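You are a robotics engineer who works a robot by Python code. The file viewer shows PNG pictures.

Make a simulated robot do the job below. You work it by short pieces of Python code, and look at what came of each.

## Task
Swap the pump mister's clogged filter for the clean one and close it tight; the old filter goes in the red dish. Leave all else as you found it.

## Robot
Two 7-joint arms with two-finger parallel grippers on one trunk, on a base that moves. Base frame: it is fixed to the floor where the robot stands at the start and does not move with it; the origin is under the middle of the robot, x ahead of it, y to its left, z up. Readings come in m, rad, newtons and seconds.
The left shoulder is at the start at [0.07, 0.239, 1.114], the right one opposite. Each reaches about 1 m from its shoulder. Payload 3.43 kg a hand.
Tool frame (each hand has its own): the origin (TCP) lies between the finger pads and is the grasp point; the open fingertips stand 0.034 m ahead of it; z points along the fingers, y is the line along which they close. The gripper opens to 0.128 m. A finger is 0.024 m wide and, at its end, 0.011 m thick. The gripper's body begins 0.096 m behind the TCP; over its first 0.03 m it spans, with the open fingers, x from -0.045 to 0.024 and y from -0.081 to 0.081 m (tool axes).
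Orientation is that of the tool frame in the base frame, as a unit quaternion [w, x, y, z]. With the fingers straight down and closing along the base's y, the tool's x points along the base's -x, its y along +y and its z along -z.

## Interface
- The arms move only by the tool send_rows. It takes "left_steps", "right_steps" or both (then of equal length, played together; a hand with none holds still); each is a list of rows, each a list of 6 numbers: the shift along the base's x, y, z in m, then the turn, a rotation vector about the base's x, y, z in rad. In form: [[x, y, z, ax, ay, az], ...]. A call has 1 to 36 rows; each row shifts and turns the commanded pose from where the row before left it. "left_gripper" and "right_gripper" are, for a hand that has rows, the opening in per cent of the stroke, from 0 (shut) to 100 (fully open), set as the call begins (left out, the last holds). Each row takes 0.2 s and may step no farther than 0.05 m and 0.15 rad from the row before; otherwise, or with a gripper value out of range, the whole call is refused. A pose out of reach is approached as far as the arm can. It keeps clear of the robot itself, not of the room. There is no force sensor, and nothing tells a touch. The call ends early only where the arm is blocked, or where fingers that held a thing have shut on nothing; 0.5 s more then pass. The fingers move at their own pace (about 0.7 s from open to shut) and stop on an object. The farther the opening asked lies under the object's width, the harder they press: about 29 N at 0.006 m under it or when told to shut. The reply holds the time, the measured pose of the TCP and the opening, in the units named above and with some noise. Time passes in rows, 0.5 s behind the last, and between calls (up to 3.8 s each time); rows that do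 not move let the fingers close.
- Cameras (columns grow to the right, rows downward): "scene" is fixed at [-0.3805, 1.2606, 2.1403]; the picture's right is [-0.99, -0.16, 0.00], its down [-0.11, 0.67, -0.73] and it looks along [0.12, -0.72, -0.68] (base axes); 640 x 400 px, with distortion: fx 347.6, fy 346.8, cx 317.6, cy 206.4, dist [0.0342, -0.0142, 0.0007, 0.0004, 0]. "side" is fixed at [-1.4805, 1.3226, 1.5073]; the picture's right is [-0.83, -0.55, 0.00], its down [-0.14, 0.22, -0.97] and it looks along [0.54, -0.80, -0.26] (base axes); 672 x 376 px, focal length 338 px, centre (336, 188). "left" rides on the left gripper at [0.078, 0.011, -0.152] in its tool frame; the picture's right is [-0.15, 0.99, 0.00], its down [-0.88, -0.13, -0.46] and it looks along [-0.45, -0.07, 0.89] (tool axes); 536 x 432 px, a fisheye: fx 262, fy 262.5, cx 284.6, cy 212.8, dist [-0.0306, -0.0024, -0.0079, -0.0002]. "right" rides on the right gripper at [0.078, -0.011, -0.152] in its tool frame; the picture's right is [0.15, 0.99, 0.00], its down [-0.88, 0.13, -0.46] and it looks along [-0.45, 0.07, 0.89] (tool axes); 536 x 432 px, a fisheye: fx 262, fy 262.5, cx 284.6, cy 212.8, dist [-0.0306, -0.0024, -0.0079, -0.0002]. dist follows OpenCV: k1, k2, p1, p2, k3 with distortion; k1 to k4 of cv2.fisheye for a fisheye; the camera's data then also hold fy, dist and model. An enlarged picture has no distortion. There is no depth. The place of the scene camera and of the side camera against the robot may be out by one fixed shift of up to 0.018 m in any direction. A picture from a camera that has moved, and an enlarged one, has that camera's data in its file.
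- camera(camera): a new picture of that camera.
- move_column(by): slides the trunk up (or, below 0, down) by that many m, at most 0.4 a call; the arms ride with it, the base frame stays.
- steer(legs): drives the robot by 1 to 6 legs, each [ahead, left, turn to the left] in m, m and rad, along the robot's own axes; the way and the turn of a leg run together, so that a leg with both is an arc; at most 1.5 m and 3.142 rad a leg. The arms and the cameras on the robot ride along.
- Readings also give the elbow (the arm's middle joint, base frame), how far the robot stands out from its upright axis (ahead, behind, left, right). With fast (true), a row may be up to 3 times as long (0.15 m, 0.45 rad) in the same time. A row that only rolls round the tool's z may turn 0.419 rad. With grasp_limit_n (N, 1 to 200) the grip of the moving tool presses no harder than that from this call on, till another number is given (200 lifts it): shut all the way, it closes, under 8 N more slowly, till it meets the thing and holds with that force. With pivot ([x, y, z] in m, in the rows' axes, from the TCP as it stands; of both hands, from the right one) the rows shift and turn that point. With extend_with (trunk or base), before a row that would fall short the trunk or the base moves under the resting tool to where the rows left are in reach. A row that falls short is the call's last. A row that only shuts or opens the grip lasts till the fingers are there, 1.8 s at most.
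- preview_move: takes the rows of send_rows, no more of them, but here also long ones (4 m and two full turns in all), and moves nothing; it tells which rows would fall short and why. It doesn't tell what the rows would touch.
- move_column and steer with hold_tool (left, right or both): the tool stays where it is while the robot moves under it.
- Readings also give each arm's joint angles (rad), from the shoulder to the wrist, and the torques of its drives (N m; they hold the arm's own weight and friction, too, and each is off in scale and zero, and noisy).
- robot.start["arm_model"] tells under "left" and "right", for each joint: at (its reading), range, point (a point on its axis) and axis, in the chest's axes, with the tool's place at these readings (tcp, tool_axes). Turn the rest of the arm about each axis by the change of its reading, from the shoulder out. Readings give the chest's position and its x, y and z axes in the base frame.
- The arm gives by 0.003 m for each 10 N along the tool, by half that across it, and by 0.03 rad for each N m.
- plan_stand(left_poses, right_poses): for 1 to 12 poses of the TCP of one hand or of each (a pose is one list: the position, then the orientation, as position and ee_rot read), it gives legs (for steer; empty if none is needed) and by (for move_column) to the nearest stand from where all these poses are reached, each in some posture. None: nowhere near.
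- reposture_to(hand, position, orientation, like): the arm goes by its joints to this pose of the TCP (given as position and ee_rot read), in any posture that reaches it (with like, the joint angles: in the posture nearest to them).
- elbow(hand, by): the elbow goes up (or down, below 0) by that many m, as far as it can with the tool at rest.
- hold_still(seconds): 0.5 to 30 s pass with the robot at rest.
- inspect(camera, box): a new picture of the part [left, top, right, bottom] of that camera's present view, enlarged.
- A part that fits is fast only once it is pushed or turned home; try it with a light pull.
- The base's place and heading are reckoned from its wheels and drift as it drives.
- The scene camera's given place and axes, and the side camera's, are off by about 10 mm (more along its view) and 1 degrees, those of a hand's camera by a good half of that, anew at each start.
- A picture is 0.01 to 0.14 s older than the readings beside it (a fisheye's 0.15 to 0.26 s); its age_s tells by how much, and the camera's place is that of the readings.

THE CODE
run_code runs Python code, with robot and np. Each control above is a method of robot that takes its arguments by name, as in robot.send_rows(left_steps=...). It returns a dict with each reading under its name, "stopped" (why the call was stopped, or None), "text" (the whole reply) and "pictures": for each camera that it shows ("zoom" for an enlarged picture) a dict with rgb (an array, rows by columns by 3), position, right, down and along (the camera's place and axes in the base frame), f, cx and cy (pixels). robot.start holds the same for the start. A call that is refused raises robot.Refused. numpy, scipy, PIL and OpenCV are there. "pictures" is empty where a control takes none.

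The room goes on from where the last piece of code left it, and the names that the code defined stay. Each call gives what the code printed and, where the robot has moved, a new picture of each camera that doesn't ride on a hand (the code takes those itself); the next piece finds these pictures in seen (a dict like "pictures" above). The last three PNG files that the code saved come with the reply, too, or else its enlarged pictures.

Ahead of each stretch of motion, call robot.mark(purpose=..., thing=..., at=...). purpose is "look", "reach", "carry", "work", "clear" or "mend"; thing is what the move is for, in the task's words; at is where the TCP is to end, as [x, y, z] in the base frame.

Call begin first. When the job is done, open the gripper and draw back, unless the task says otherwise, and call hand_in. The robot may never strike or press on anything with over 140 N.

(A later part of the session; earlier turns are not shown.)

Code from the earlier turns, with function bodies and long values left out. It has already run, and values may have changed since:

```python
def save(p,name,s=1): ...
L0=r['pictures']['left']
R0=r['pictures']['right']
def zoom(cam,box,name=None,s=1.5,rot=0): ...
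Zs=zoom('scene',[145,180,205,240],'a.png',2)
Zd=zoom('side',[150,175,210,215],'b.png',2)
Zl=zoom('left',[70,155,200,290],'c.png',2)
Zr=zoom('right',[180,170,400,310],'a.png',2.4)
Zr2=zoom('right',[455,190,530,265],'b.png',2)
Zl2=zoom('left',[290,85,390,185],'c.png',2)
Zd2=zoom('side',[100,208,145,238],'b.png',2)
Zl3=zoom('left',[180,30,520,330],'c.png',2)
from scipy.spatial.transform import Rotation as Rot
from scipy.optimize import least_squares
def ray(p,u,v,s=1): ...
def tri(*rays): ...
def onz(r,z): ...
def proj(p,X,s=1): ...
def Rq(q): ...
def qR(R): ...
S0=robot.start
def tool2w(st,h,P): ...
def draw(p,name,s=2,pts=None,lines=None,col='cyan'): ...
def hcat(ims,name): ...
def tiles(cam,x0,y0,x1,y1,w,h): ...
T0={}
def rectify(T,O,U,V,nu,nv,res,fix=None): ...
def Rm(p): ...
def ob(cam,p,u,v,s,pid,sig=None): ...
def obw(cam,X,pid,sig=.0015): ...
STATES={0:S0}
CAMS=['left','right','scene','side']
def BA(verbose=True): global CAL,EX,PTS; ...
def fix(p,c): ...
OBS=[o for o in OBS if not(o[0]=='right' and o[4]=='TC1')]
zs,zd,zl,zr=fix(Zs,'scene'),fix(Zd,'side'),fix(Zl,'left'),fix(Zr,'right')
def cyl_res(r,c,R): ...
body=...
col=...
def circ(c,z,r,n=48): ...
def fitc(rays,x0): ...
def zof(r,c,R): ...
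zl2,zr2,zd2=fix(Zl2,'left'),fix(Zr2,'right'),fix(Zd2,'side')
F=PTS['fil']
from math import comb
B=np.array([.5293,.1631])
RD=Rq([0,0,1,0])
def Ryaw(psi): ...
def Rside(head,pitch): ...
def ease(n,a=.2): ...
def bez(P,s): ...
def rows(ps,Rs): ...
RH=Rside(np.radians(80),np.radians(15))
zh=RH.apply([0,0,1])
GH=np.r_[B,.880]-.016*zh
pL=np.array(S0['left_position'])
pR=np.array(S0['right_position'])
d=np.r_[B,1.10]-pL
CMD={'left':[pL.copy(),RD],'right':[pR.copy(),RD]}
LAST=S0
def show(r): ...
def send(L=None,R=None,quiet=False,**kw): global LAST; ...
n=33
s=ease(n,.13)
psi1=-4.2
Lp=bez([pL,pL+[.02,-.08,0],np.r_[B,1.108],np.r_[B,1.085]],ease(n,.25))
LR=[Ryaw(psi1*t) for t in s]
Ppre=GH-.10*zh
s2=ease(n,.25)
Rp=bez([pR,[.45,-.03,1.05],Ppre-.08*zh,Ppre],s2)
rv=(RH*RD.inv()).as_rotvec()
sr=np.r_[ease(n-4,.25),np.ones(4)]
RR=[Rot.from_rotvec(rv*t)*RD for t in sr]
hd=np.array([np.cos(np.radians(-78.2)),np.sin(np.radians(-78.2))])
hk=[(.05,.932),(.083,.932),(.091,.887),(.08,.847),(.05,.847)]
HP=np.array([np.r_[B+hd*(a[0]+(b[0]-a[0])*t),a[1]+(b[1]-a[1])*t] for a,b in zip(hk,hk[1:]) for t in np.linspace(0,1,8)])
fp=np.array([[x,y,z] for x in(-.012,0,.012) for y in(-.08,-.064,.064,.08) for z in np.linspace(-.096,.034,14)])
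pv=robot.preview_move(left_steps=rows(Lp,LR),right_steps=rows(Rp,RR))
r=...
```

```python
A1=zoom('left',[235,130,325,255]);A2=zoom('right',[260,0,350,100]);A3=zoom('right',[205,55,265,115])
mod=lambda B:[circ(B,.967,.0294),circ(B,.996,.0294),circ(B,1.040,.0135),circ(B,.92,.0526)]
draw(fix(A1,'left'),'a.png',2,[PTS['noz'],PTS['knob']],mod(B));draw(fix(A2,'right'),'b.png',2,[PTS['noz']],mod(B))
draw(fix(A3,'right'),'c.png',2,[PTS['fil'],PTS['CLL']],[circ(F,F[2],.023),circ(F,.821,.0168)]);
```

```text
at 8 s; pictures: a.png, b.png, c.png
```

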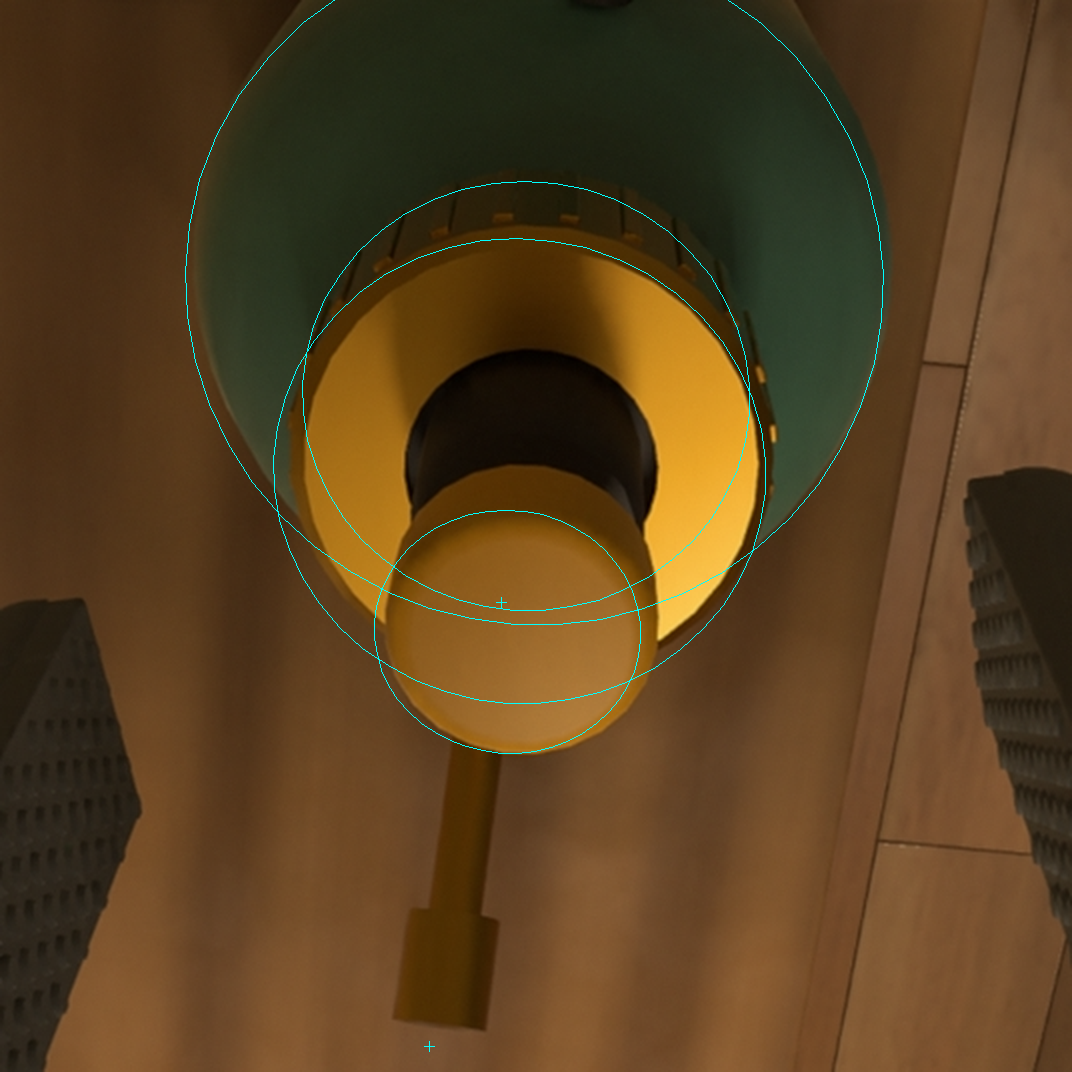

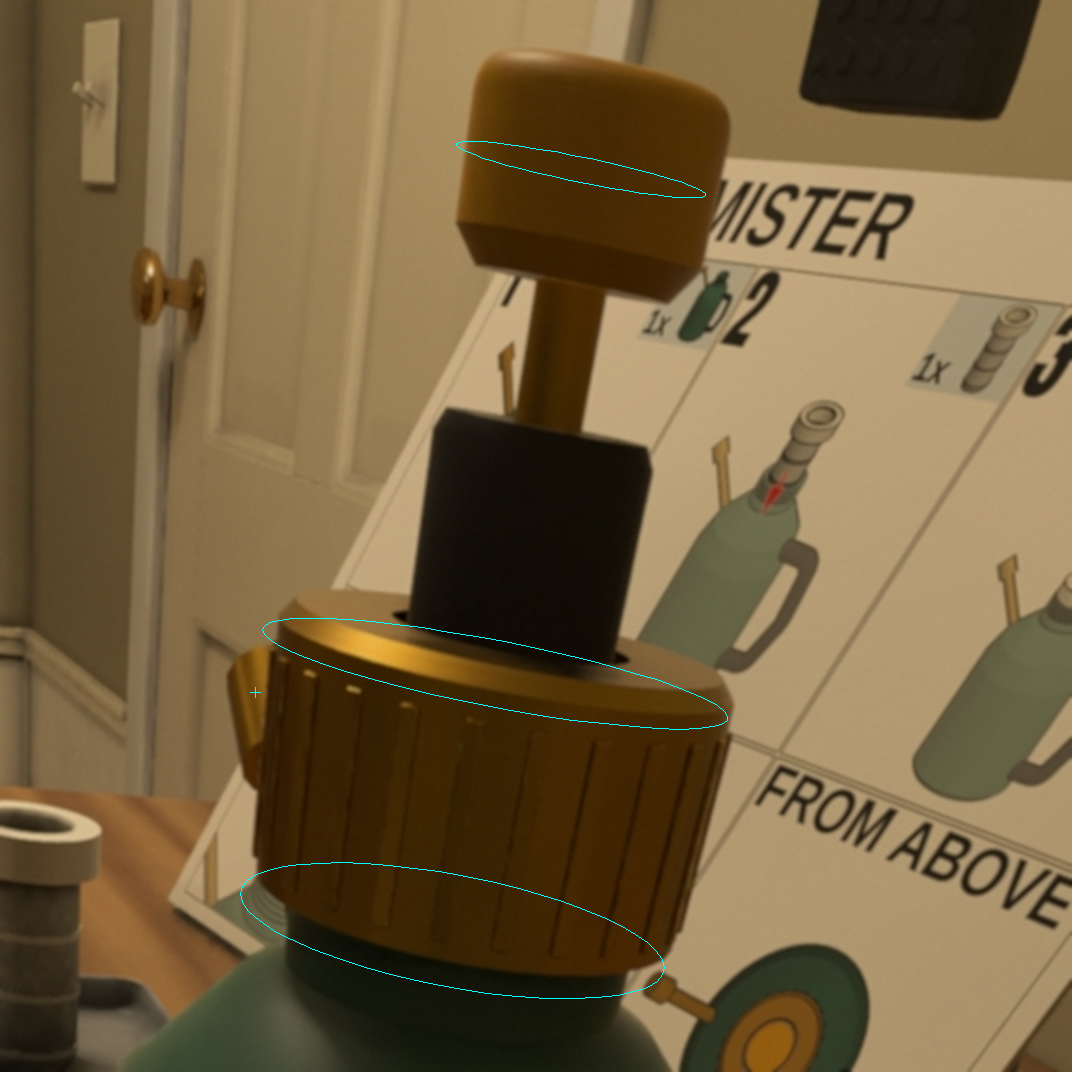

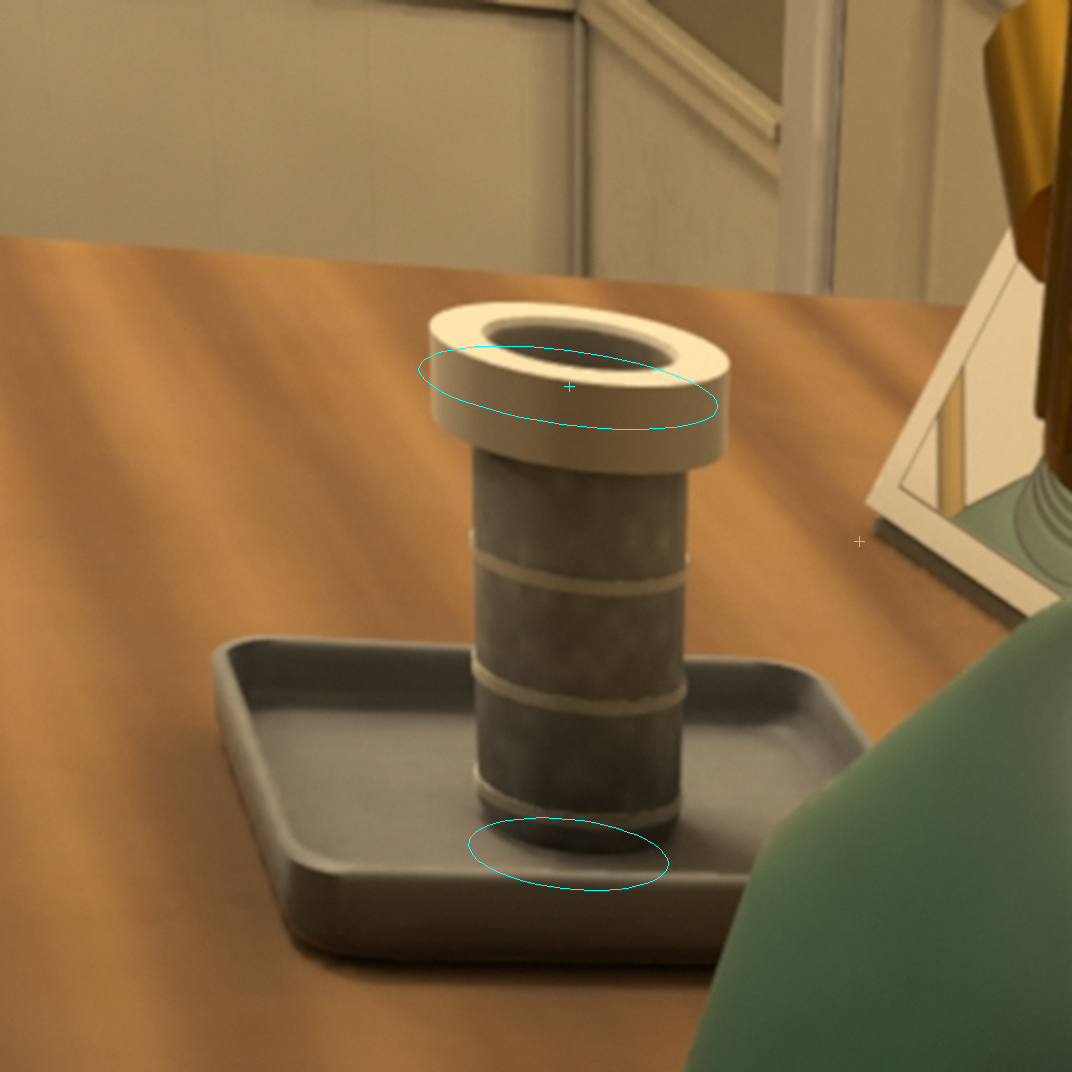

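```python
A4=zoom('left',[140,180,250,260]);A5=zoom('left',[320,90,470,220]);A6=zoom('right',[330,15,440,150])
def tipsw(st,h): o=st[h+'_opening']/2;return tool2w(st,h,np.array([[sx*.0115,sy*o,.034] for sx in(1,-1) for sy in (1,-1)]))
allp=lambda st:np.vstack([list(PTS.values()),tipsw(st,'left'),tipsw(st,'right')])
draw(fix(A4,'left'),'a.png',2,allp(LAST));draw(fix(A5,'left'),'b.png',2,allp(LAST));draw(fix(A6,'right'),'c.png',2,allp(LAST));
```

```text
at 8 s; pictures: a.png, b.png, c.png
```

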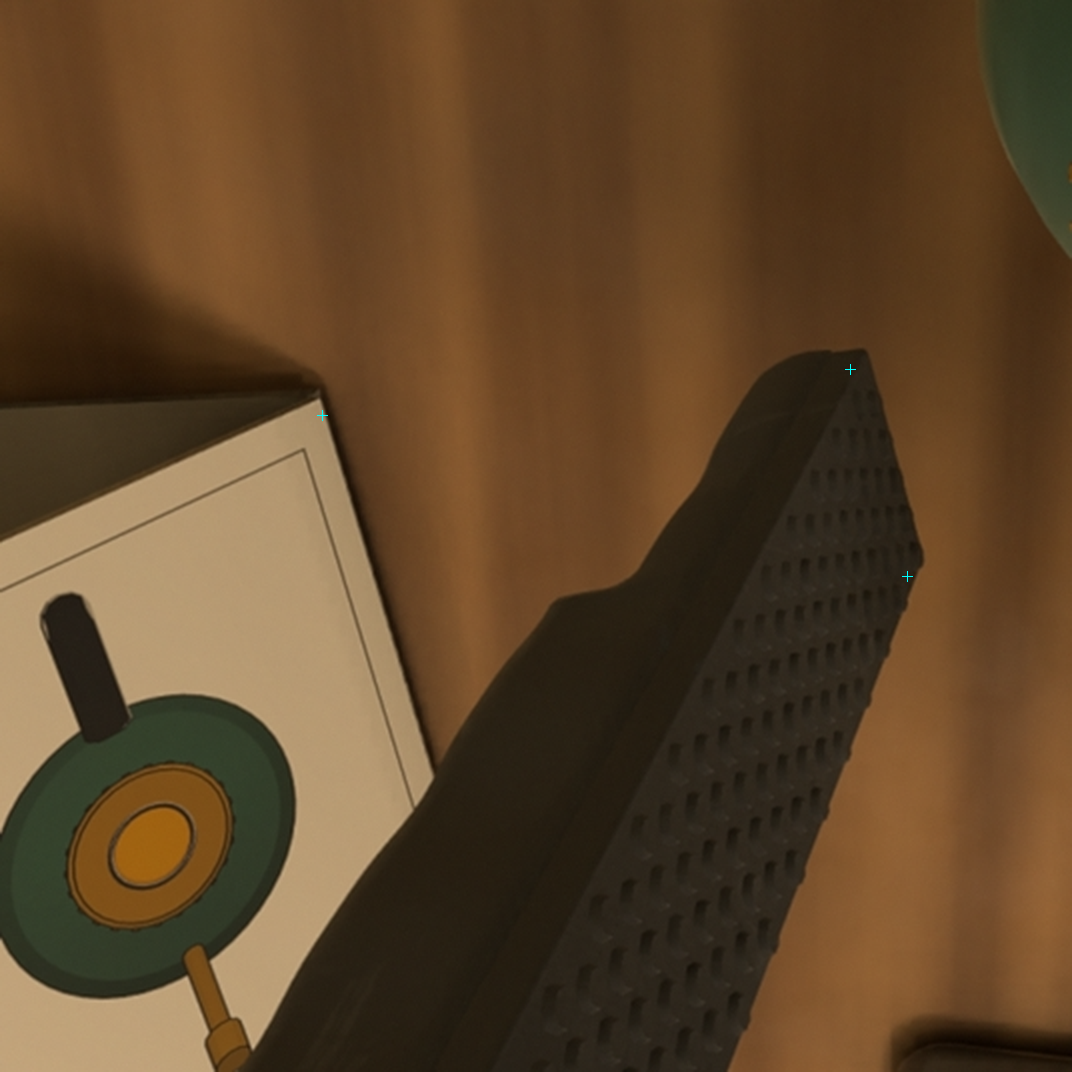

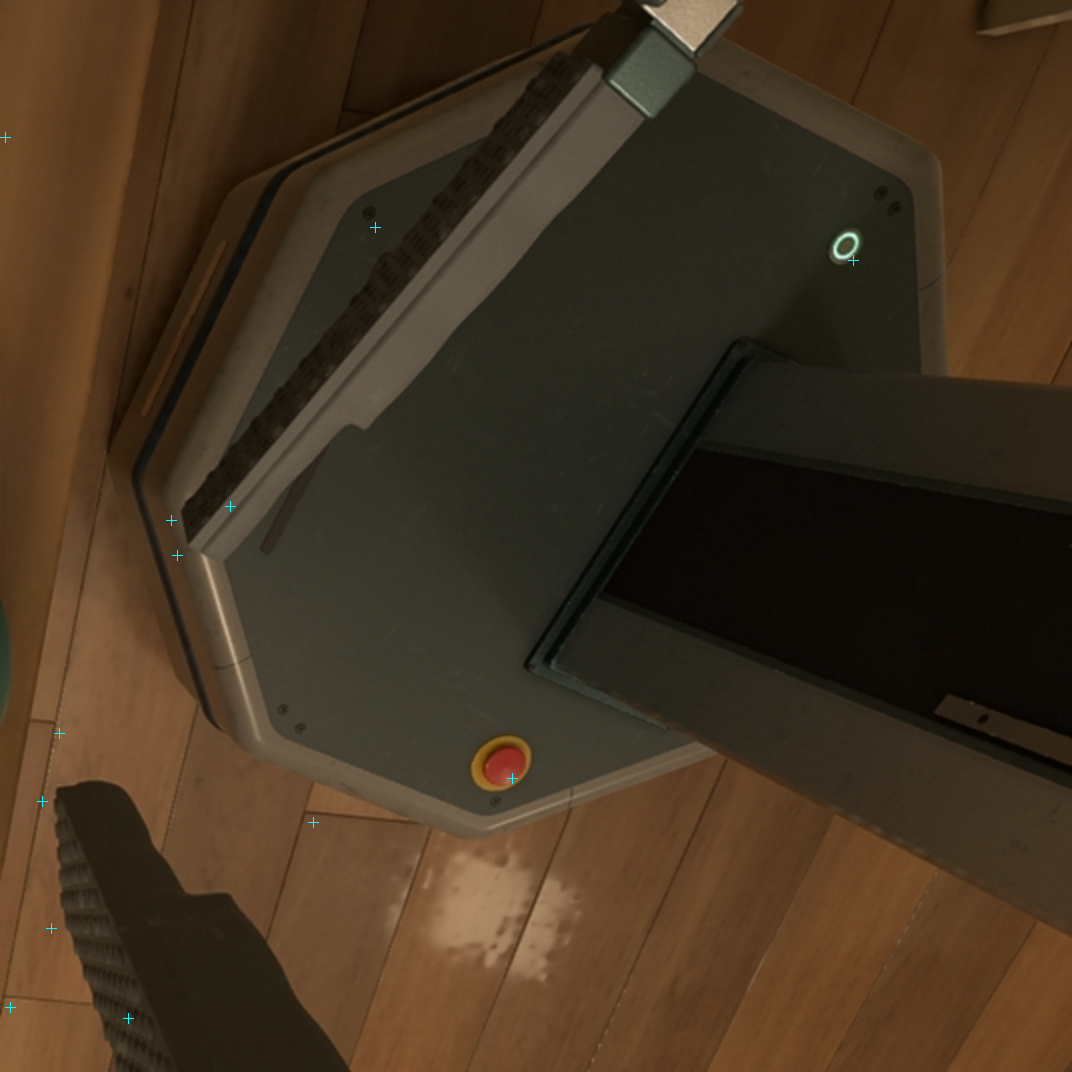

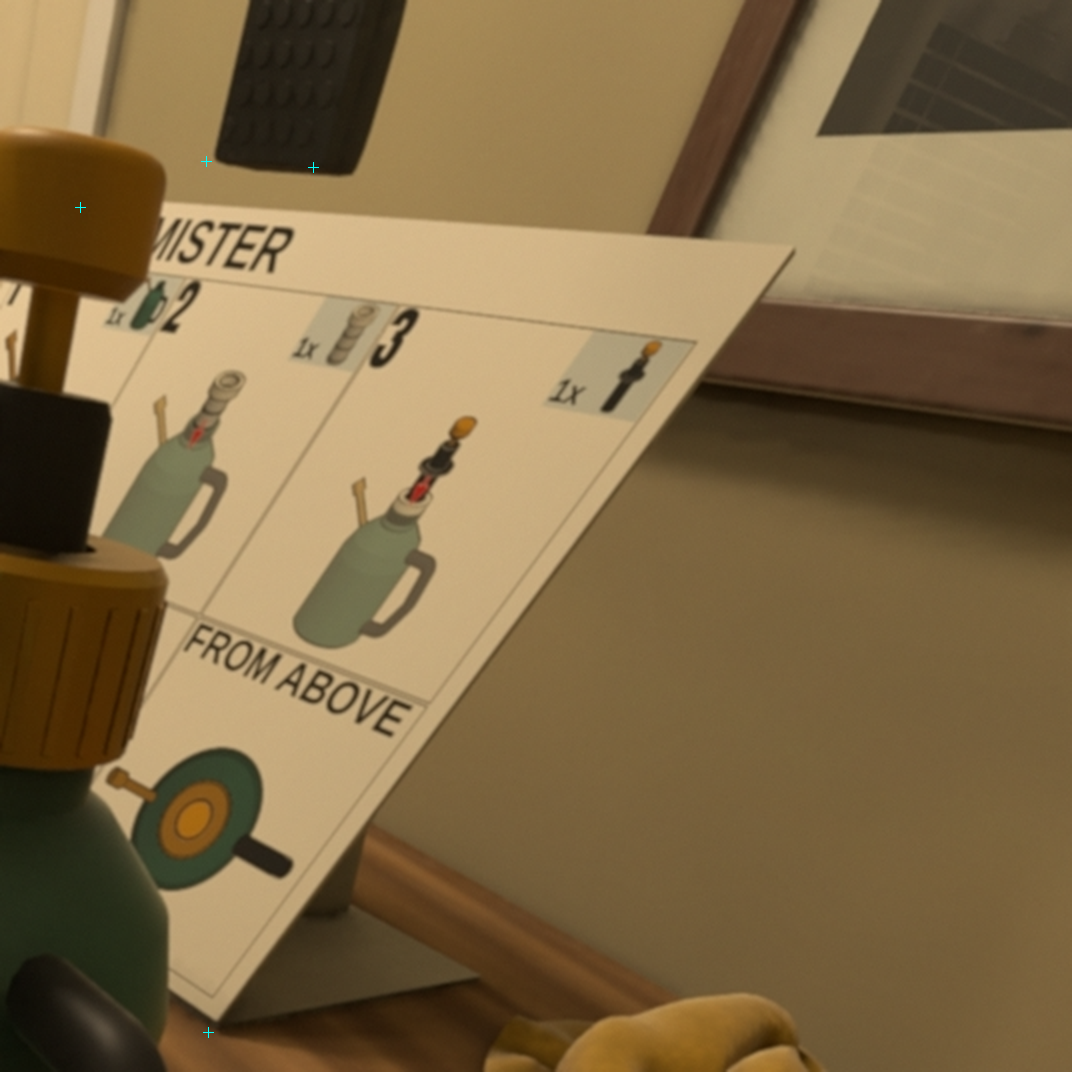

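```python
def rel(p,st,h):
    R=Rq(st[h+'_ee_rot']);return R.inv().apply(np.array(p['position'])-st[h+'_position']),(R.inv()*Rot.from_matrix(Rm(p))).as_rotvec()
print(rel(L0,S0,'left'),rel(A1,LAST,'left'),rel(A4,LAST,'left'),sep='\n')
print(rel(R0,S0,'right'),rel(A2,LAST,'right'),rel(A6,LAST,'right'),sep='\n')
for i in range(3):
    r=robot.camera(camera='left');print(r['text'],list(r.keys()),r['pictures']['left']['position'])
print(LAST['text'])
```

```text
(array([ 0.0772,  0.01  , -0.1533]), array([-0.3532, -0.4056,  1.682 ]))
(array([ 0.0782,  0.0125, -0.1527]), array([-0.3495, -0.4045,  1.6815]))
(array([ 0.0782,  0.0125, -0.1527]), array([-0.3495, -0.4045,  1.6815]))
(array([ 0.0774, -0.0116, -0.1528]), array([-0.389 , -0.3386,  1.3959]))
(array([ 0.0782, -0.0119, -0.1539]), array([-0.3902, -0.337 ,  1.3942]))
(array([ 0.0782, -0.0119, -0.1539]), array([-0.3902, -0.337 ,  1.3942]))
taken ['stopped', 'text', 'taken', 'pictures'] [0.557  0.0869 1.2382]
taken ['stopped', 'text', 'taken', 'pictures'] [0.557  0.0869 1.2382]
taken ['stopped', 'text', 'taken', 'pictures'] [0.557  0.0869 1.2382]
time: 8.1
left_position: [0.5287, 0.1612, 1.0856]
left_ee_rot: [0.001, 0.864, -0.504, -0.002]
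left_opening: 0.0832
left_joint angles: [1.894, 0.635, -1.415, 1.888, 1.936, -1.808, -2.88]
left_joint torques: [24.84, -1.55, 8.99, -3.38, 0.0, 0.2, 0.13]
left_elbow: [0.4123, 0.4678, 1.233]
right_position: [0.5092, 0.0522, 0.9096]
right_ee_rot: [-0.39, 0.608, 0.511, 0.467]
right_opening: 0.1281
right_joint angles: [0.866, 0.665, -1.1, 2.166, -1.866, 0.55, -0.175]
right_joint torques: [20.92, 5.41, 8.15, 4.43, 0.4, -0.64, -0.12]
right_elbow: [0.3525, -0.4822, 0.8947]
left joints allow a turn about the tool's z of: [0.175, -6.283]
right joints allow a turn about the tool's z of: [3.491, -4.014]
trunk travel left (down, up): [-0.594, 0.346]
robot x, y, heading: [0.0019, 0.0022, -0.001]
stands out: [0.597, 0.299, 0.54, 0.562]
chest position: [0.0044, -0.0013, 1.113]
chest axes: [[1.0, 0.0, -0.0039], [0.0, 1.0, 0.0], [0.0039, 0.0, 1.0]]
at 8 s; pictures: none, as the robot has not moved
```

```python
NOM={}
for h,a,b,sg in(('left',L0,A1,1),('right',R0,A2,-1)):
    NOM[h]=(np.array([.078,.011*sg,-.1525]),Rot.from_rotvec((rel(a,S0,h)[1]+rel(b,STATES[1],h)[1])/2))
def tool_from_pic(p,h):
    R=Rot.from_matrix(Rm(p))*NOM[h][1].inv();return np.array(p['position'])-R.apply(NOM[h][0]),R
def fuse(lst):
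    w=np.array([1/a[2]**2 for a in lst]);wr=np.array([1/a[3]**2 for a in lst])
    p=sum(a[0]*k for a,k in zip(lst,w))/w.sum();R0_=lst[0][1]
    R=Rot.from_rotvec(sum((a[1]*R0_.inv()).as_rotvec()*k for a,k in zip(lst,wr))/wr.sum())*R0_
    return p,R,w.sum()**-.5,wr.sum()**-.5
def prior(st,pic,h,cmd=None):
    l=[(np.array(st[h+'_position']),Rq(st[h+'_ee_rot']),.0007,.0017),(*tool_from_pic(pic,h),.0007,.0017)]
    if cmd: l.append((cmd[0],cmd[1],.0008,.004))
    return fuse(l)
POSE={(0,'left'):prior(S0,L0,'left'),(0,'right'):prior(S0,R0,'right'),(1,'left'):prior(LAST,A1,'left',CMD['left']),(1,'right'):prior(LAST,A2,'right',CMD['right'])}
O2=[(c,0,d,i,s) for c,o,R,d,i,s in OBS]
def dc(p,u,v,s):
    d=np.array([((u+.5)/s-.5-p['cx'])/p['f'],((v+.5)/s-.5-p['cy'])/p['f'],1]);return d/np.linalg.norm(d)
def ob2(c,k,p,u,v,i,sig=None,s=2): O2.append((c,k,dc(p,u,v,s),i,sig or max(1/p['f'],.0007)))
ob2('left',1,A1,522,637,'knob',.002);ob2('left',1,A1,440,1021,'noz',.002)
ob2('left',1,A1,82,599,('left',1,1,-1),.002);ob2('left',1,A1,141,810,('left',1,-1,-1),.002);ob2('left',1,A1,969,479,('left',1,1,1),.002)
ob2('left',1,A4,320,399,'CLR')
for u,v,i in[(369,213,'sc1'),(845,246,'led'),(506,766,'estop'),(305,813,'F1'),(5,996,'F2'),(53,722,'Fx')]:
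    pass
print({k:proj(fix(A5,'left'),v,2)[0].round() for k,v in PTS.items() if k[0]=='F'})
```

```text
{'F1': array([ 60., 734.]), 'F2': array([-73., 720.]), 'F3': array([ 128., 1018.]), 'F4': array([  11., 1007.]), 'F5': array([313., 823.]), 'F6': array([ 184., 1247.]), 'F7': array([  78., 1237.]), 'F8': array([  6., 138.]), 'F9': array([-148., 1241.])}
at 8 s; pictures: none, as the robot has not moved
```

```python
for u,v,i in[(369,213,'sc1'),(845,246,'led'),(506,766,'estop'),(305,813,'F5'),(5,996,'F4'),(53,722,'F1')]: ob2('left',1,A5,u,v,i)
ob2('left',1,A5,188,544,('right',1,1,-1),.003)
ob2('right',1,A3,579,344,'fil');ob2('right',1,A3,865,503,'CLL');ob2('right',1,A6,217,1020,'CLR')
ob2('right',1,A2,801,98,('left',1,-1,-1),.002)
# silhouettes of vertical cylinders about the bottle axis: (cam,state,dir,radius name)
SIL=[]
for c,k,p,s_,pts,nm in[('scene',0,Zs,2,[(470,572),(490,625),(745,455),(770,525)],'body'),('side',0,Zd,2,[(378,500),(392,620),(733,570)],'body'),('left',0,Zl,2,[(650,311),(720,272)],'body'),('right',0,Zr,2.4,[(915,685)],'body'),
  ('right',1,A2,2,[(430,460),(413,590),(646,500),(621,630)],'barrel'),('left',0,Zl,2,[(445,635),(550,698)],'barrel'),('scene',0,Zs,2,[(460,250),(535,232)],'barrel'),
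  ('right',1,A2,2,[(470,120),(460,200),(725,160),(708,245)],'knob')]:
    for u,v in pts:SIL.append((c,k,dc(p,u,v,s_),nm))
def BA2():
    global CAL,PTS,EX,PEST
    ids=sorted({o[3] for o in O2 if isinstance(o[3],str)});ks=sorted(POSE);nk=len(ks)
    def un(x): return {c:x[6*i:6*i+6] for i,c in enumerate(CAMS)},x[24:30],dict(zip(ks,x[30:30+6*nk].reshape(-1,6))),dict(zip(ids,x[30+6*nk:].reshape(-1,3)))
    def cams(cal,dp):
        T={k:(POSE[k][0]+dp[k][:3],Rot.from_rotvec(dp[k][3:])*POSE[k][1]) for k in ks};C={}
        for (k,h),(p,R) in T.items():
            M=(R*NOM[h][1]).as_matrix();C[h,k]=(p+R.apply(NOM[h][0])+M@cal[h][:3],M@Rot.from_rotvec(cal[h][3:]).as_matrix())
        for c in('scene','side'):
            M=Rm(T0[c][0]);C[c,0]=(T0[c][0]['position']+M@cal[c][:3],M@Rot.from_rotvec(cal[c][3:]).as_matrix())
        return T,C
    def f(x):
        cal,ex,dp,P=un(x);r=[];T,C=cams(cal,dp)
        for c,k,d,i,s in O2:
            if isinstance(i,str):X=P[i]
            else:
                p,R=T[i[1],i[0]];X=p+R.apply([i[2]*(.0115+ex[0]),i[3]*(STATES[i[1]][i[0]+'_opening']/2+ex[1]),.034+ex[2]])
            o,M=C[c,k];v=M.T@(X-o);v/=np.linalg.norm(v);r+=list((v-d)/s)
        rad={'body':.0526+ex[3],'barrel':.012+ex[4],'knob':.0135+ex[5]}
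        for c,k,d,nm in SIL:
            o,M=C[c,k];r.append(cyl_res((o,M@d),P['knob'][:2],rad[nm])/.0006)
        for c in CAMS:
            h=c in('left','right');r+=list(cal[c][:3]/(.005 if h else .016))+list(cal[c][3:]/(.008 if h else .015))
        r+=list(ex/[.001,.0005,.001,.01,.01,.01])
        for k in ks:r+=list(dp[k][:3]/POSE[k][2])+list(dp[k][3:]/POSE[k][3])
        for i in ids:
            if i[0]=='F': r.append(P[i][2]/.001)
        r+=[(P['TC1'][2]-P['TC2'][2])/.001,(P['CLL'][2]-P['CLR'][2])/.001,(P['CLL'][2]-P['TC1'][2]-.004)/.002]
        return np.array(r)
    s=least_squares(f,np.r_[np.ravel([CAL[c] for c in CAMS]),np.zeros(6+6*nk),np.ravel([PTS[i] for i in ids])],x_scale=.01,loss='soft_l1',f_scale=2)
    CAL,EX,dp,PTS=un(s.x);PEST=cams(CAL,dp)[0];sc,_,_,sp=un(np.sqrt(np.diag(np.linalg.inv(s.jac.T@s.jac))))
    for c in CAMS:print(c,CAL[c],sc[c])
    print(EX,'cost',s.cost,len(O2));[print(k,v,PEST[k][0]) for k,v in dp.items()]
    for i in ids:
        if i[0] not in 'Fm':print(i,PTS[i],sp[i])
    res=np.linalg.norm(s.fun[:3*len(O2)].reshape(-1,3),axis=1)
    print([(o[0],o[1],o[3],round(r,1)) for o,r in zip(O2,res) if r>1.8]);print(s.fun[3*len(O2):3*len(O2)+len(SIL)].round(1))
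BA2()
def fixp(p,h,pose):
    q=dict(p);M=(pose[1]*NOM[h][1]).as_matrix();q['position']=pose[0]+pose[1].apply(NOM[h][0]);q['right'],q['down'],q['along']=M.T;return fix(q,h)
B=PTS['knob'][:2].copy();a2=fixp(A2,'right',PEST[1,'right']);a1=fixp(A1,'left',PEST[1,'left'])
print('z collar bottom',zof(ray(a2,450,960,2),B,.0287),'edge',zof(ray(a2,490,690,2),B,.0287),'top',zof(ray(a2,490,664,2),B,.0268),'barrel top',zof(ray(a2,548,430,2),B,.012),'knob bottom',zof(ray(a2,570,240,2),B,.0135),'knob top',zof(ray(a2,605,60,2),B,.012))
draw(a1,'a.png',2,[PTS['knob']],[circ(B,1.000,.0268),circ(B,1.000,.0148)]);
```

```text
left [ 0.005  -0.0074 -0.0083  0.004  -0.0047 -0.0043] [0.0003 0.0004 0.0012 0.0012 0.0012 0.0015]
right [ 0.0003  0.002  -0.0025 -0.0115 -0.0028 -0.0027] [0.0004 0.0005 0.0011 0.0014 0.0013 0.0015]
scene [-0.0098 -0.0019  0.0158 -0.0194  0.008   0.0005] [0.0044 0.0044 0.0035 0.0021 0.0022 0.002 ]
side [-0.0014  0.0012  0.0095  0.0016  0.0045  0.0078] [0.0121 0.0117 0.0076 0.0041 0.0048 0.0056]
[ 0.0002  0.0008 -0.0006  0.      0.0009  0.0001] cost 21.477824574997218 83
(0, 'left') [-0.0001 -0.      0.0003 -0.0004  0.0002 -0.    ] [0.4702 0.4154 1.1052]
(0, 'right') [ 0.0001  0.0001 -0.0002 -0.0002  0.0001 -0.0001] [ 0.3614 -0.0223  1.1111]
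(1, 'left') [ 0.0002 -0.     -0.      0.      0.0001  0.0001] [0.5287 0.1613 1.0855]
(1, 'right') [-0.0002 -0.     -0.0001 -0.0004 -0.0002  0.0001] [0.5088 0.0519 0.9098]
CLL [0.523  0.7231 0.8251] [0.0009 0.0016 0.0011]
CLR [0.6946 0.3401 0.825 ] [0.0008 0.0009 0.0011]
TC1 [ 0.5476 -0.1971  0.8197] [0.0016 0.0028 0.0018]
TC2 [0.2544 0.8714 0.8194] [0.0019 0.0021 0.0019]
estop [-0.0825  0.2013  0.2703] [0.002  0.0015 0.0034]
fil [0.4644 0.5115 0.8954] [0.0006 0.0007 0.0009]
knob [0.5298 0.1628 1.0465] [0.0004 0.0005 0.0011]
led [-0.0828 -0.2003  0.2633] [0.003  0.0024 0.0055]
noz [0.5097 0.2562 0.9782] [0.0006 0.0006 0.0011]
sc1 [ 0.2325 -0.0999  0.2607] [0.0014 0.0016 0.004 ]
sc2 [0.2336 0.0971 0.2595] [0.0015 0.0015 0.0041]
[]
[-0.7  1.1  0.7  0.1 -0.8  0.8  0.1 -0.4 -0.9  0.1  0.1 -0.  -0.3  0.2
  0.2  0.7 -0.9  0.1 -0.  -0.1 -0.   0.2]
z collar bottom 0.9698182207262749 edge 0.997508219040021 top 0.9996034394801392 barrel top 1.019464455227866 knob bottom 1.0342678940517431 knob top 1.0470893360151017
at 8 s; pictures: a.png
```

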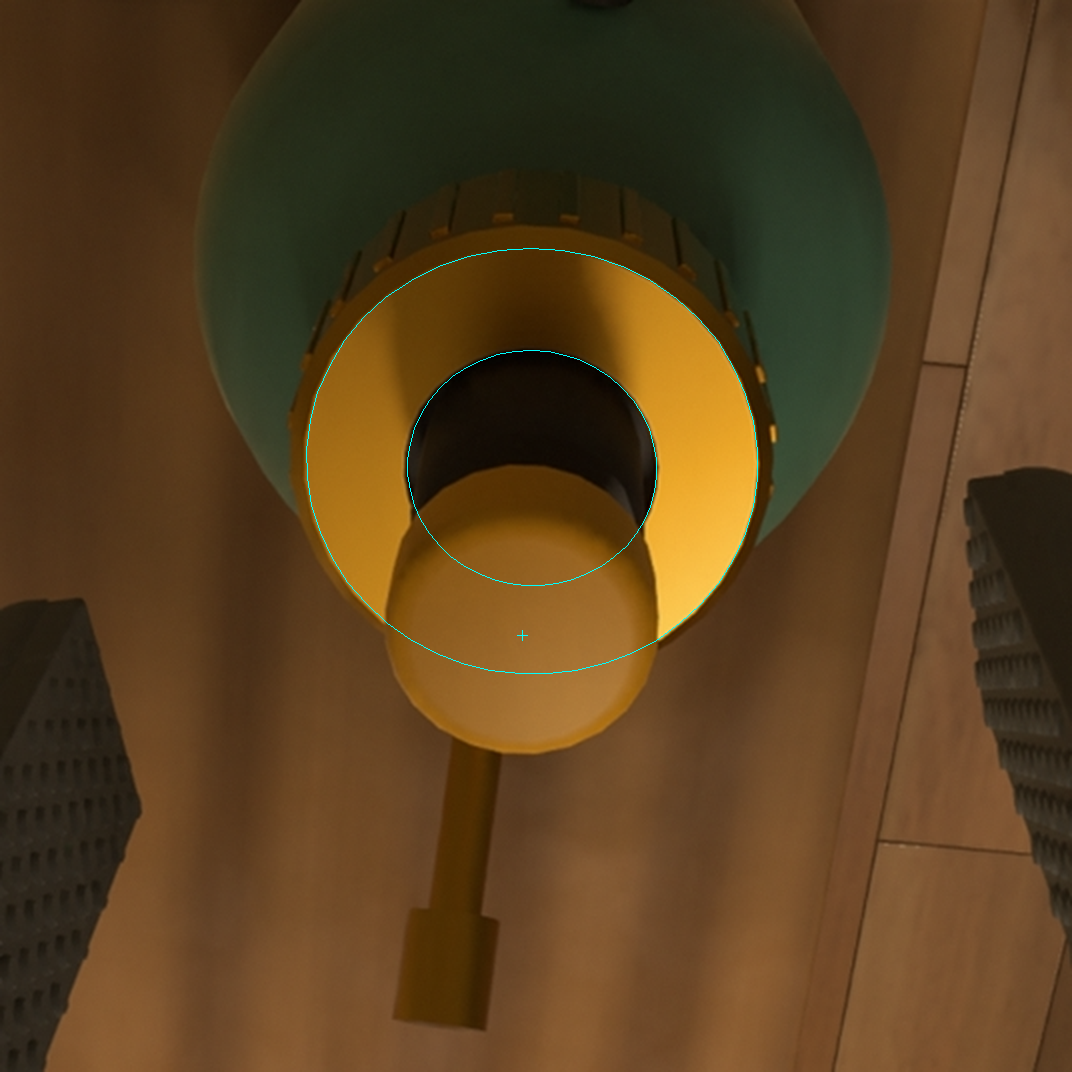

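```python
ZT=.820;F=PTS['fil'].copy();PSI=-4.2
print(tool_from_pic(A1,'left')[0],tool_from_pic(A2,'right')[0])
CMD['left'][0]=np.array([.5286,.1610,1.0855]);CMD['right'][0]=PEST[1,'right'][0].copy()
def line(h,p,n,R=None,a=.3):
    p0,R0_=CMD[h];s=ease(n,a);rv=np.zeros(3) if R is None else (R*R0_.inv()).as_rotvec()
    return [p0+(np.array(p)-p0)*t for t in s],[Rot.from_rotvec(rv*t)*R0_ for t in s]
GH=np.r_[B,.883]-.016*zh
robot.mark(purpose='reach',thing="pump mister's bottle and collar",at=GH.tolist())
r=send(line('left',np.r_[B,1.008],9),line('right',GH,9))
def look(h,box):
    p=zoom(h,box);pose=prior(LAST,p,h,CMD[h]);print(h,'pic pose',tool_from_pic(p,h)[0],'fused',pose[0]);q=fixp(p,h,pose);q['pose']=pose;return q
a=look('left',[200,150,360,300]);b=look('right',[200,0,400,200])
draw(a,'a.png',2,None,[circ(B,1.000,.0268),circ(B,1.000,.0148),circ(B,1.045,.0136)]);draw(b,'b.png',2,None,[circ(B,.97,.0287),circ(B,.9975,.0287),circ(B,.92,.0526)])
save(robot.camera(camera='right')['pictures']['right'],'c.png',1.6)
```

```text
[0.5277 0.1601 1.0857] [0.5083 0.0511 0.9101]
left [0.53   0.1641 1.0096] err mm [0.2 1.3 1.6] mrad [-1.  5.  2.] open 0.0832 
   q [ 1.782  0.668 -1.47   1.979  1.819 -1.714 -2.859] tau [24.75 -0.45  8.83 -2.17 -0.11  0.12  0.03]
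right [0.5274 0.1486 0.8872] err mm [0.3 1.  0.1] mrad [-3. -1.  0.] open 0.1281 
   q [ 0.857  0.419 -1.136  2.005 -2.054  0.592 -0.091] tau [21.95  1.29  8.28  5.03  0.28 -0.62 -0.12]
t 10.2 stopped None chest [0.0026, 0.0016, 1.1135] [0.0019, 0.0022, -0.001]
left pic pose [0.5302 0.1651 1.0086] fused [0.53   0.1641 1.0088]
right pic pose [0.5285 0.1477 0.8876] fused [0.5277 0.148  0.8873]
at 10 s; pictures: scene, side, a.png, b.png, c.png
```

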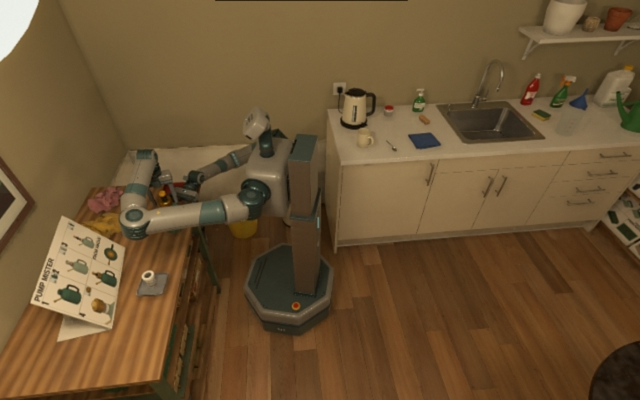

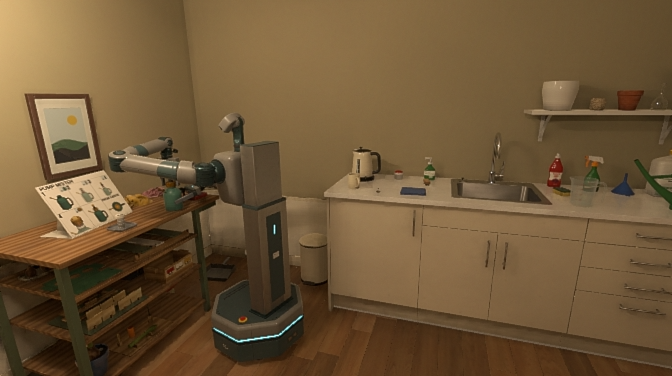

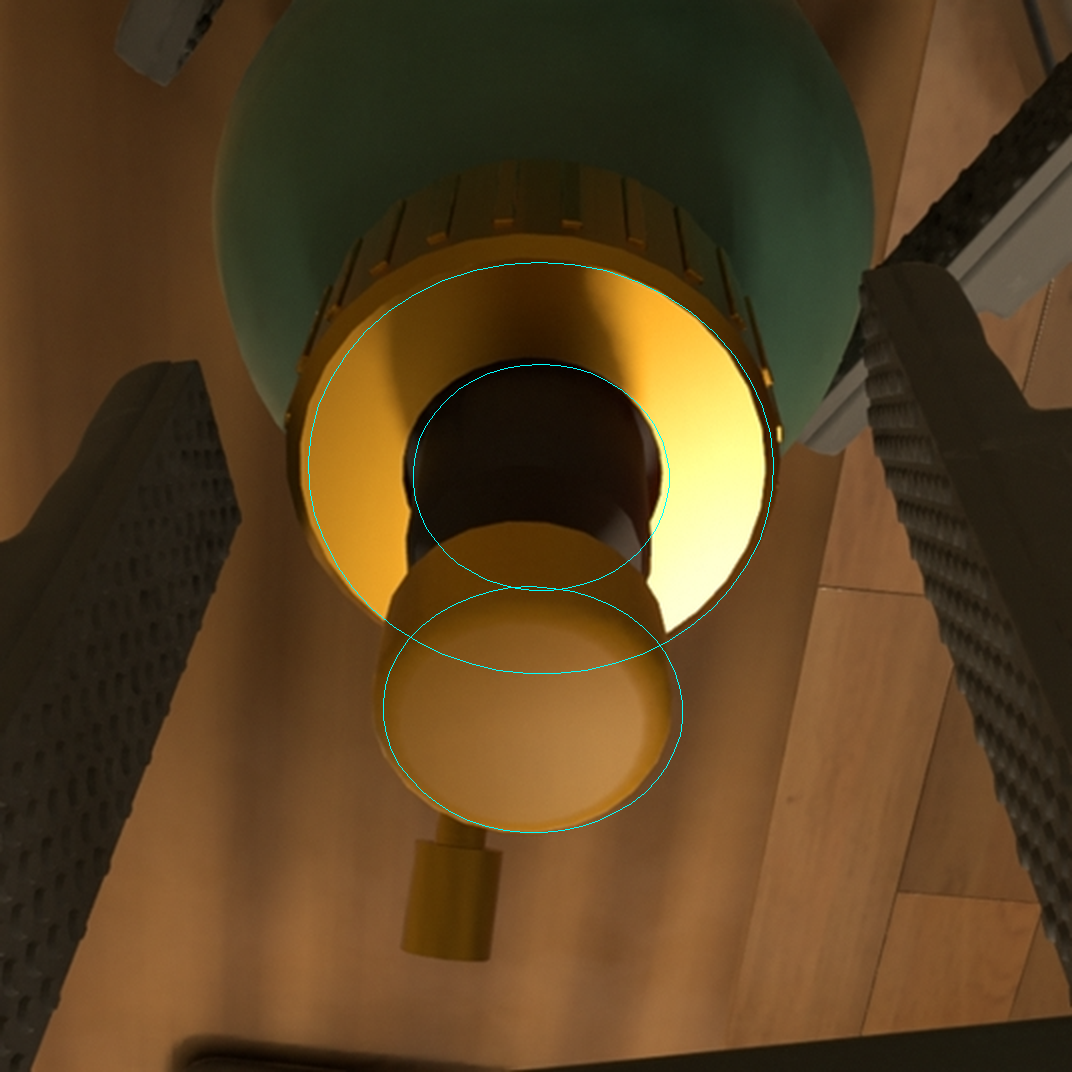

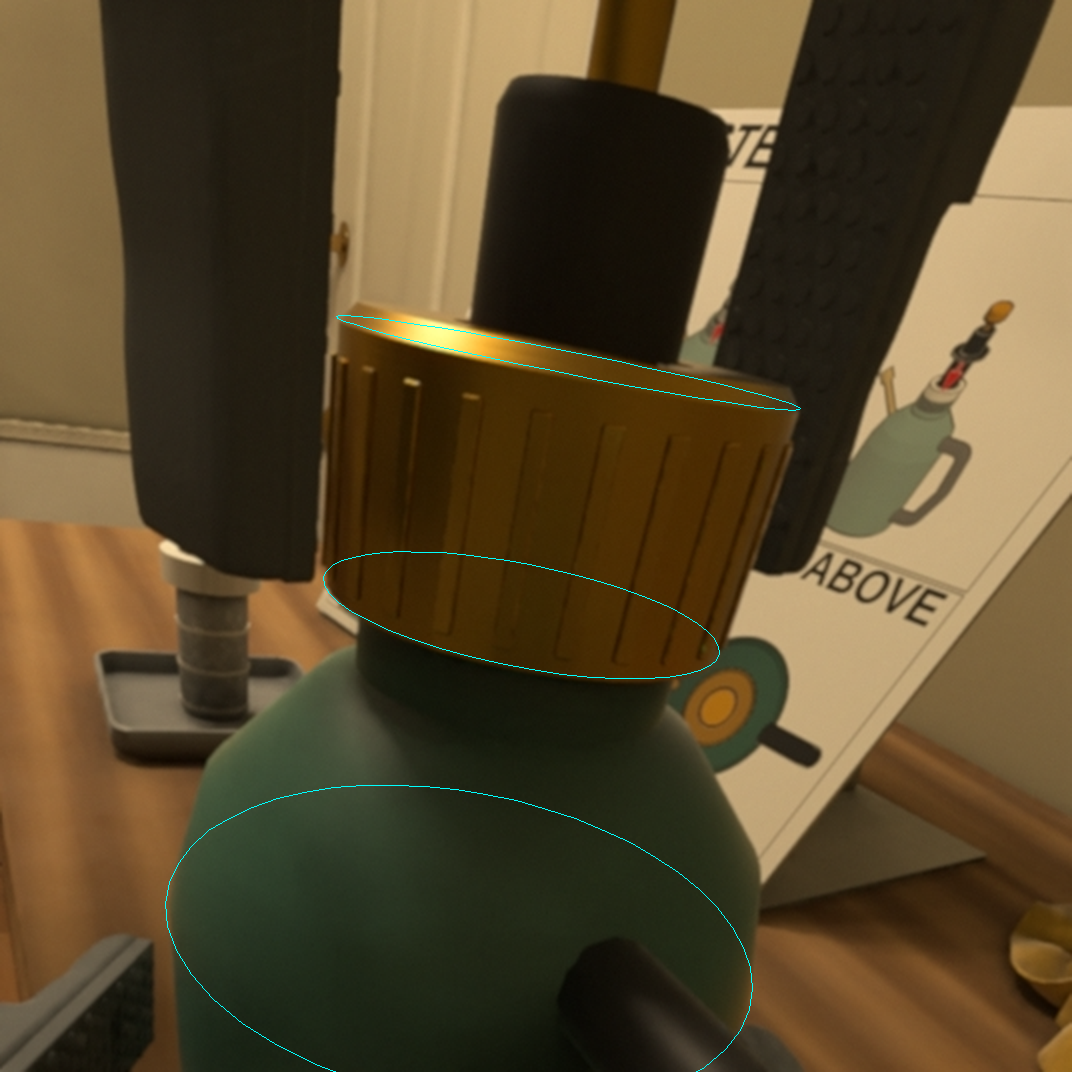

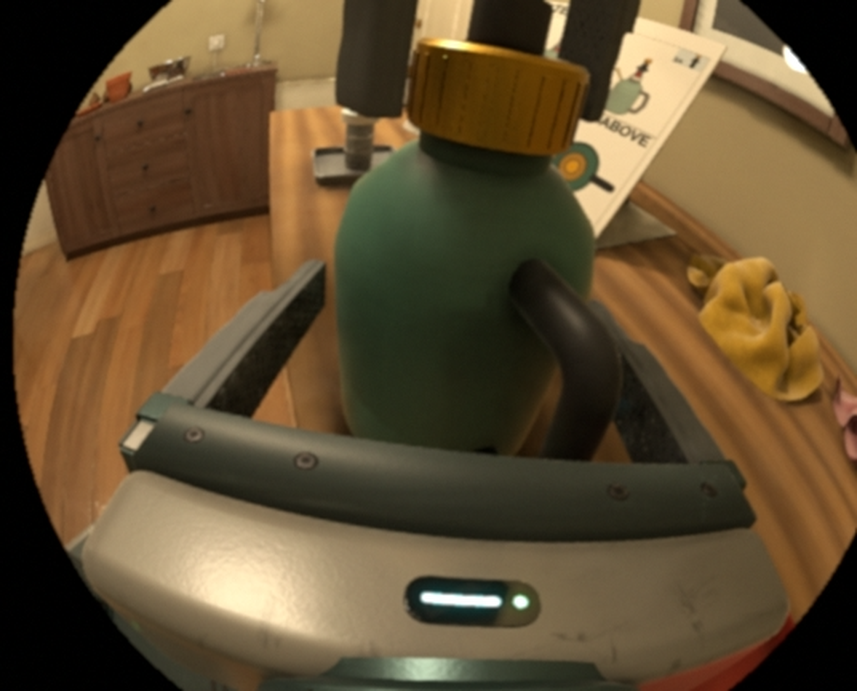

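```python
from scipy.ndimage import map_coordinates,gaussian_filter
def edgefit(p,c,z,R,a0=0,a1=360,w=.0018,sign=0,fixR=False,n=72,it=2):
    g=gaussian_filter(np.sqrt(p['rgb'].astype(float).sum(2)),.8);c=np.array(c[:2],float)
    for k in range(it):
        P=[];W=[]
        for a in np.radians(np.linspace(a0,a1,n)):
            rr=R+np.linspace(-w,w,61);X=np.stack([c[0]+rr*np.cos(a),c[1]+rr*np.sin(a),np.full(61,z)],1)
            uv=proj(p,X);v=np.gradient(map_coordinates(g,[uv[:,1],uv[:,0]],order=3,mode='nearest'));v=np.abs(v) if sign==0 else v*sign
            j=v.argmax()
            if 1<j<59:P.append(X[j,:2])
        P=np.array(P);s=least_squares(lambda x:np.r_[np.linalg.norm(P-x[:2],axis=1)-(R if fixR else x[2])],[*c,R],loss='cauchy',f_scale=.00015,x_scale=.001)
        c=s.x[:2];R=s.x[2];w=w*.6
    return c,R,np.median(np.abs(s.fun)),len(P)
def intool(p,X): return p['pose'][1].inv().apply(np.array(X)-p['pose'][0])
for R_,sg in((.0148,1),(.0268,-1)):
    c=edgefit(a,B+[.0008,0],1.0,R_,-170,50,sign=sg);print(c,intool(a,[*c[0],1.0]))
A7=look('right',[190,120,390,280]);draw(A7,'a.png',2,None,[circ(B,z,.0526) for z in(.86,.88,.90,.92)]);print(intool(A7,[*B,.883]))
REF_TIGHT=b
```

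```text
(array([0.531 , 0.1625]), np.float64(0.014884460139918598), np.float64(3.110717029619105e-05), 70) [ 0.0019 -0.0002  0.0088]
(array([0.531 , 0.1626]), np.float64(0.02677127670070437), np.float64(3.703463591181455e-05), 70) [ 0.0018 -0.0001  0.0088]
right pic pose [0.5285 0.1477 0.8876] fused [0.5277 0.148  0.8873]
[-0.0003 -0.0005  0.0155]
at 10 s; pictures: a.png
```

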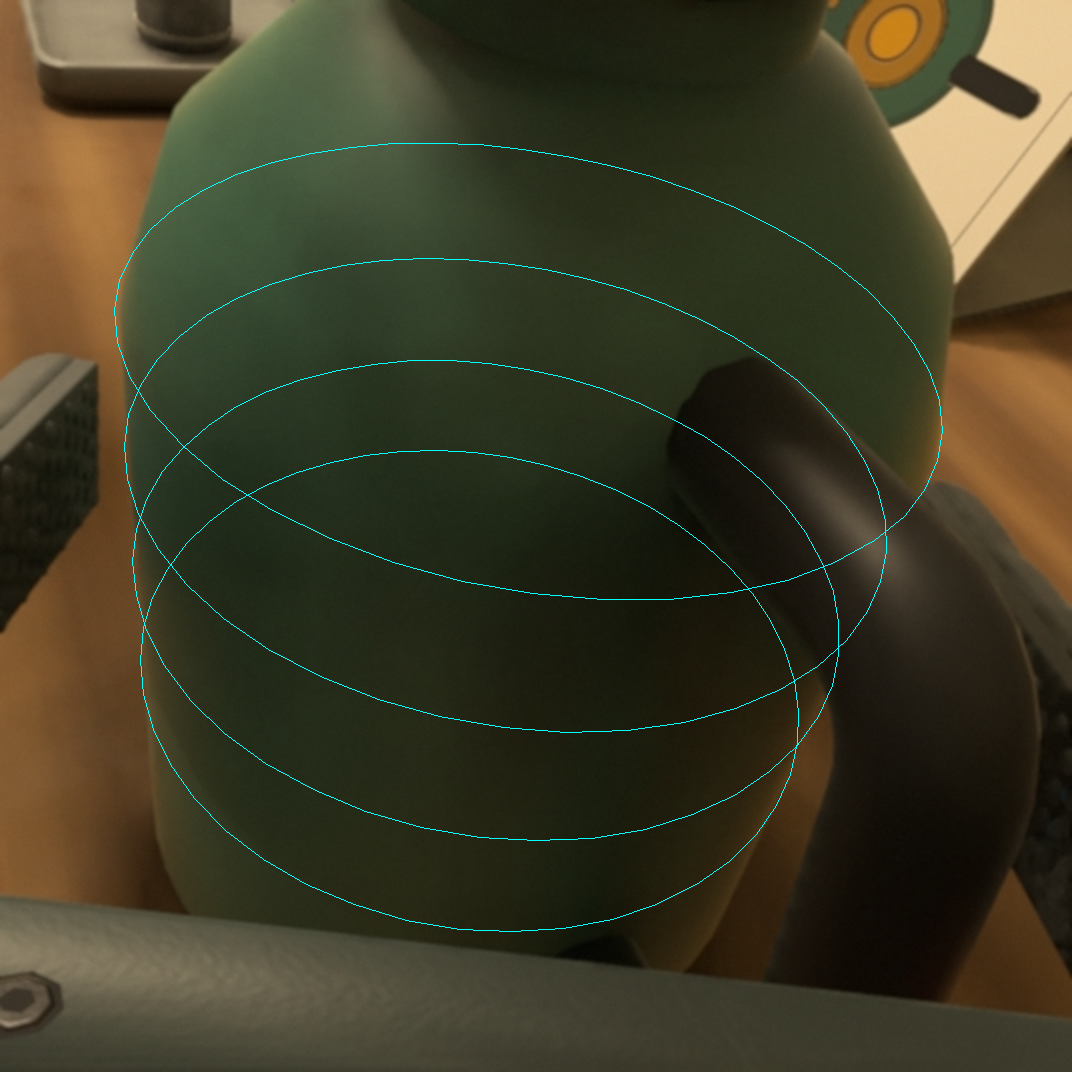

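```python
def stay(h,n): return [CMD[h][0]]*(n+1),[CMD[h][1]]*(n+1)
robot.mark(purpose='reach',thing="pump mister's bottle",at=GH.tolist())
r=send(line('left',CMD['left'][0]+[.0014,-.0015,-.0005],3),stay('right',3),right_gripper=0)
a=look('left',[200,150,360,300]);b=look('right',[200,0,400,200]);REF_TIGHT=b
for R_,sg in((.0148,1),(.0268,-1)):
    c=edgefit(a,B+[.0008,0],1.0,R_,-170,50,sign=sg);print(c,intool(a,[*c[0],1.0]))
draw(a,'a.png',1.5,None,[circ(B,1.000,.0268),circ(B,1.000,.0148),circ(B,1.045,.0136)]);draw(b,'b.png',1.5,None,[circ(B,.97,.0287),circ(B,.9975,.0287),circ(B,.92,.0526)]);
```

```text
left [0.5302 0.1633 1.0074] err mm [-1.   2.  -0.1] mrad [-1.  5.  2.] open 0.0832 
   q [ 1.78   0.665 -1.471  1.976  1.815 -1.712 -2.861] tau [24.81 -1.35  8.98 -2.8  -0.12  0.06  0.02]
right [0.5276 0.1487 0.8871] err mm [ 0.5  1.1 -0. ] mrad [-3. -1.  0.] open 0.1051 
   q [ 0.857  0.419 -1.136  2.005 -2.054  0.593 -0.091] tau [22.85  1.71  8.15  4.77  0.47 -0.87 -0.21]
t 11.3 stopped None chest [0.0026, 0.0014, 1.1135] [0.0019, 0.0022, -0.001]
left pic pose [0.5301 0.162  1.0072] fused [0.5304 0.1623 1.0073]
right pic pose [0.5287 0.1478 0.8875] fused [0.5279 0.1481 0.8872]
(array([0.531, 0.162]), np.float64(0.01495595031897959), np.float64(3.166800682391849e-05), 71) [ 0.0006 -0.0004  0.0073]
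(array([0.5309, 0.162 ]), np.float64(0.026900425835041368), np.float64(3.662408902460959e-05), 68) [ 0.0005 -0.0004  0.0073]
at 11 s; pictures: scene, side, a.png, b.png
```

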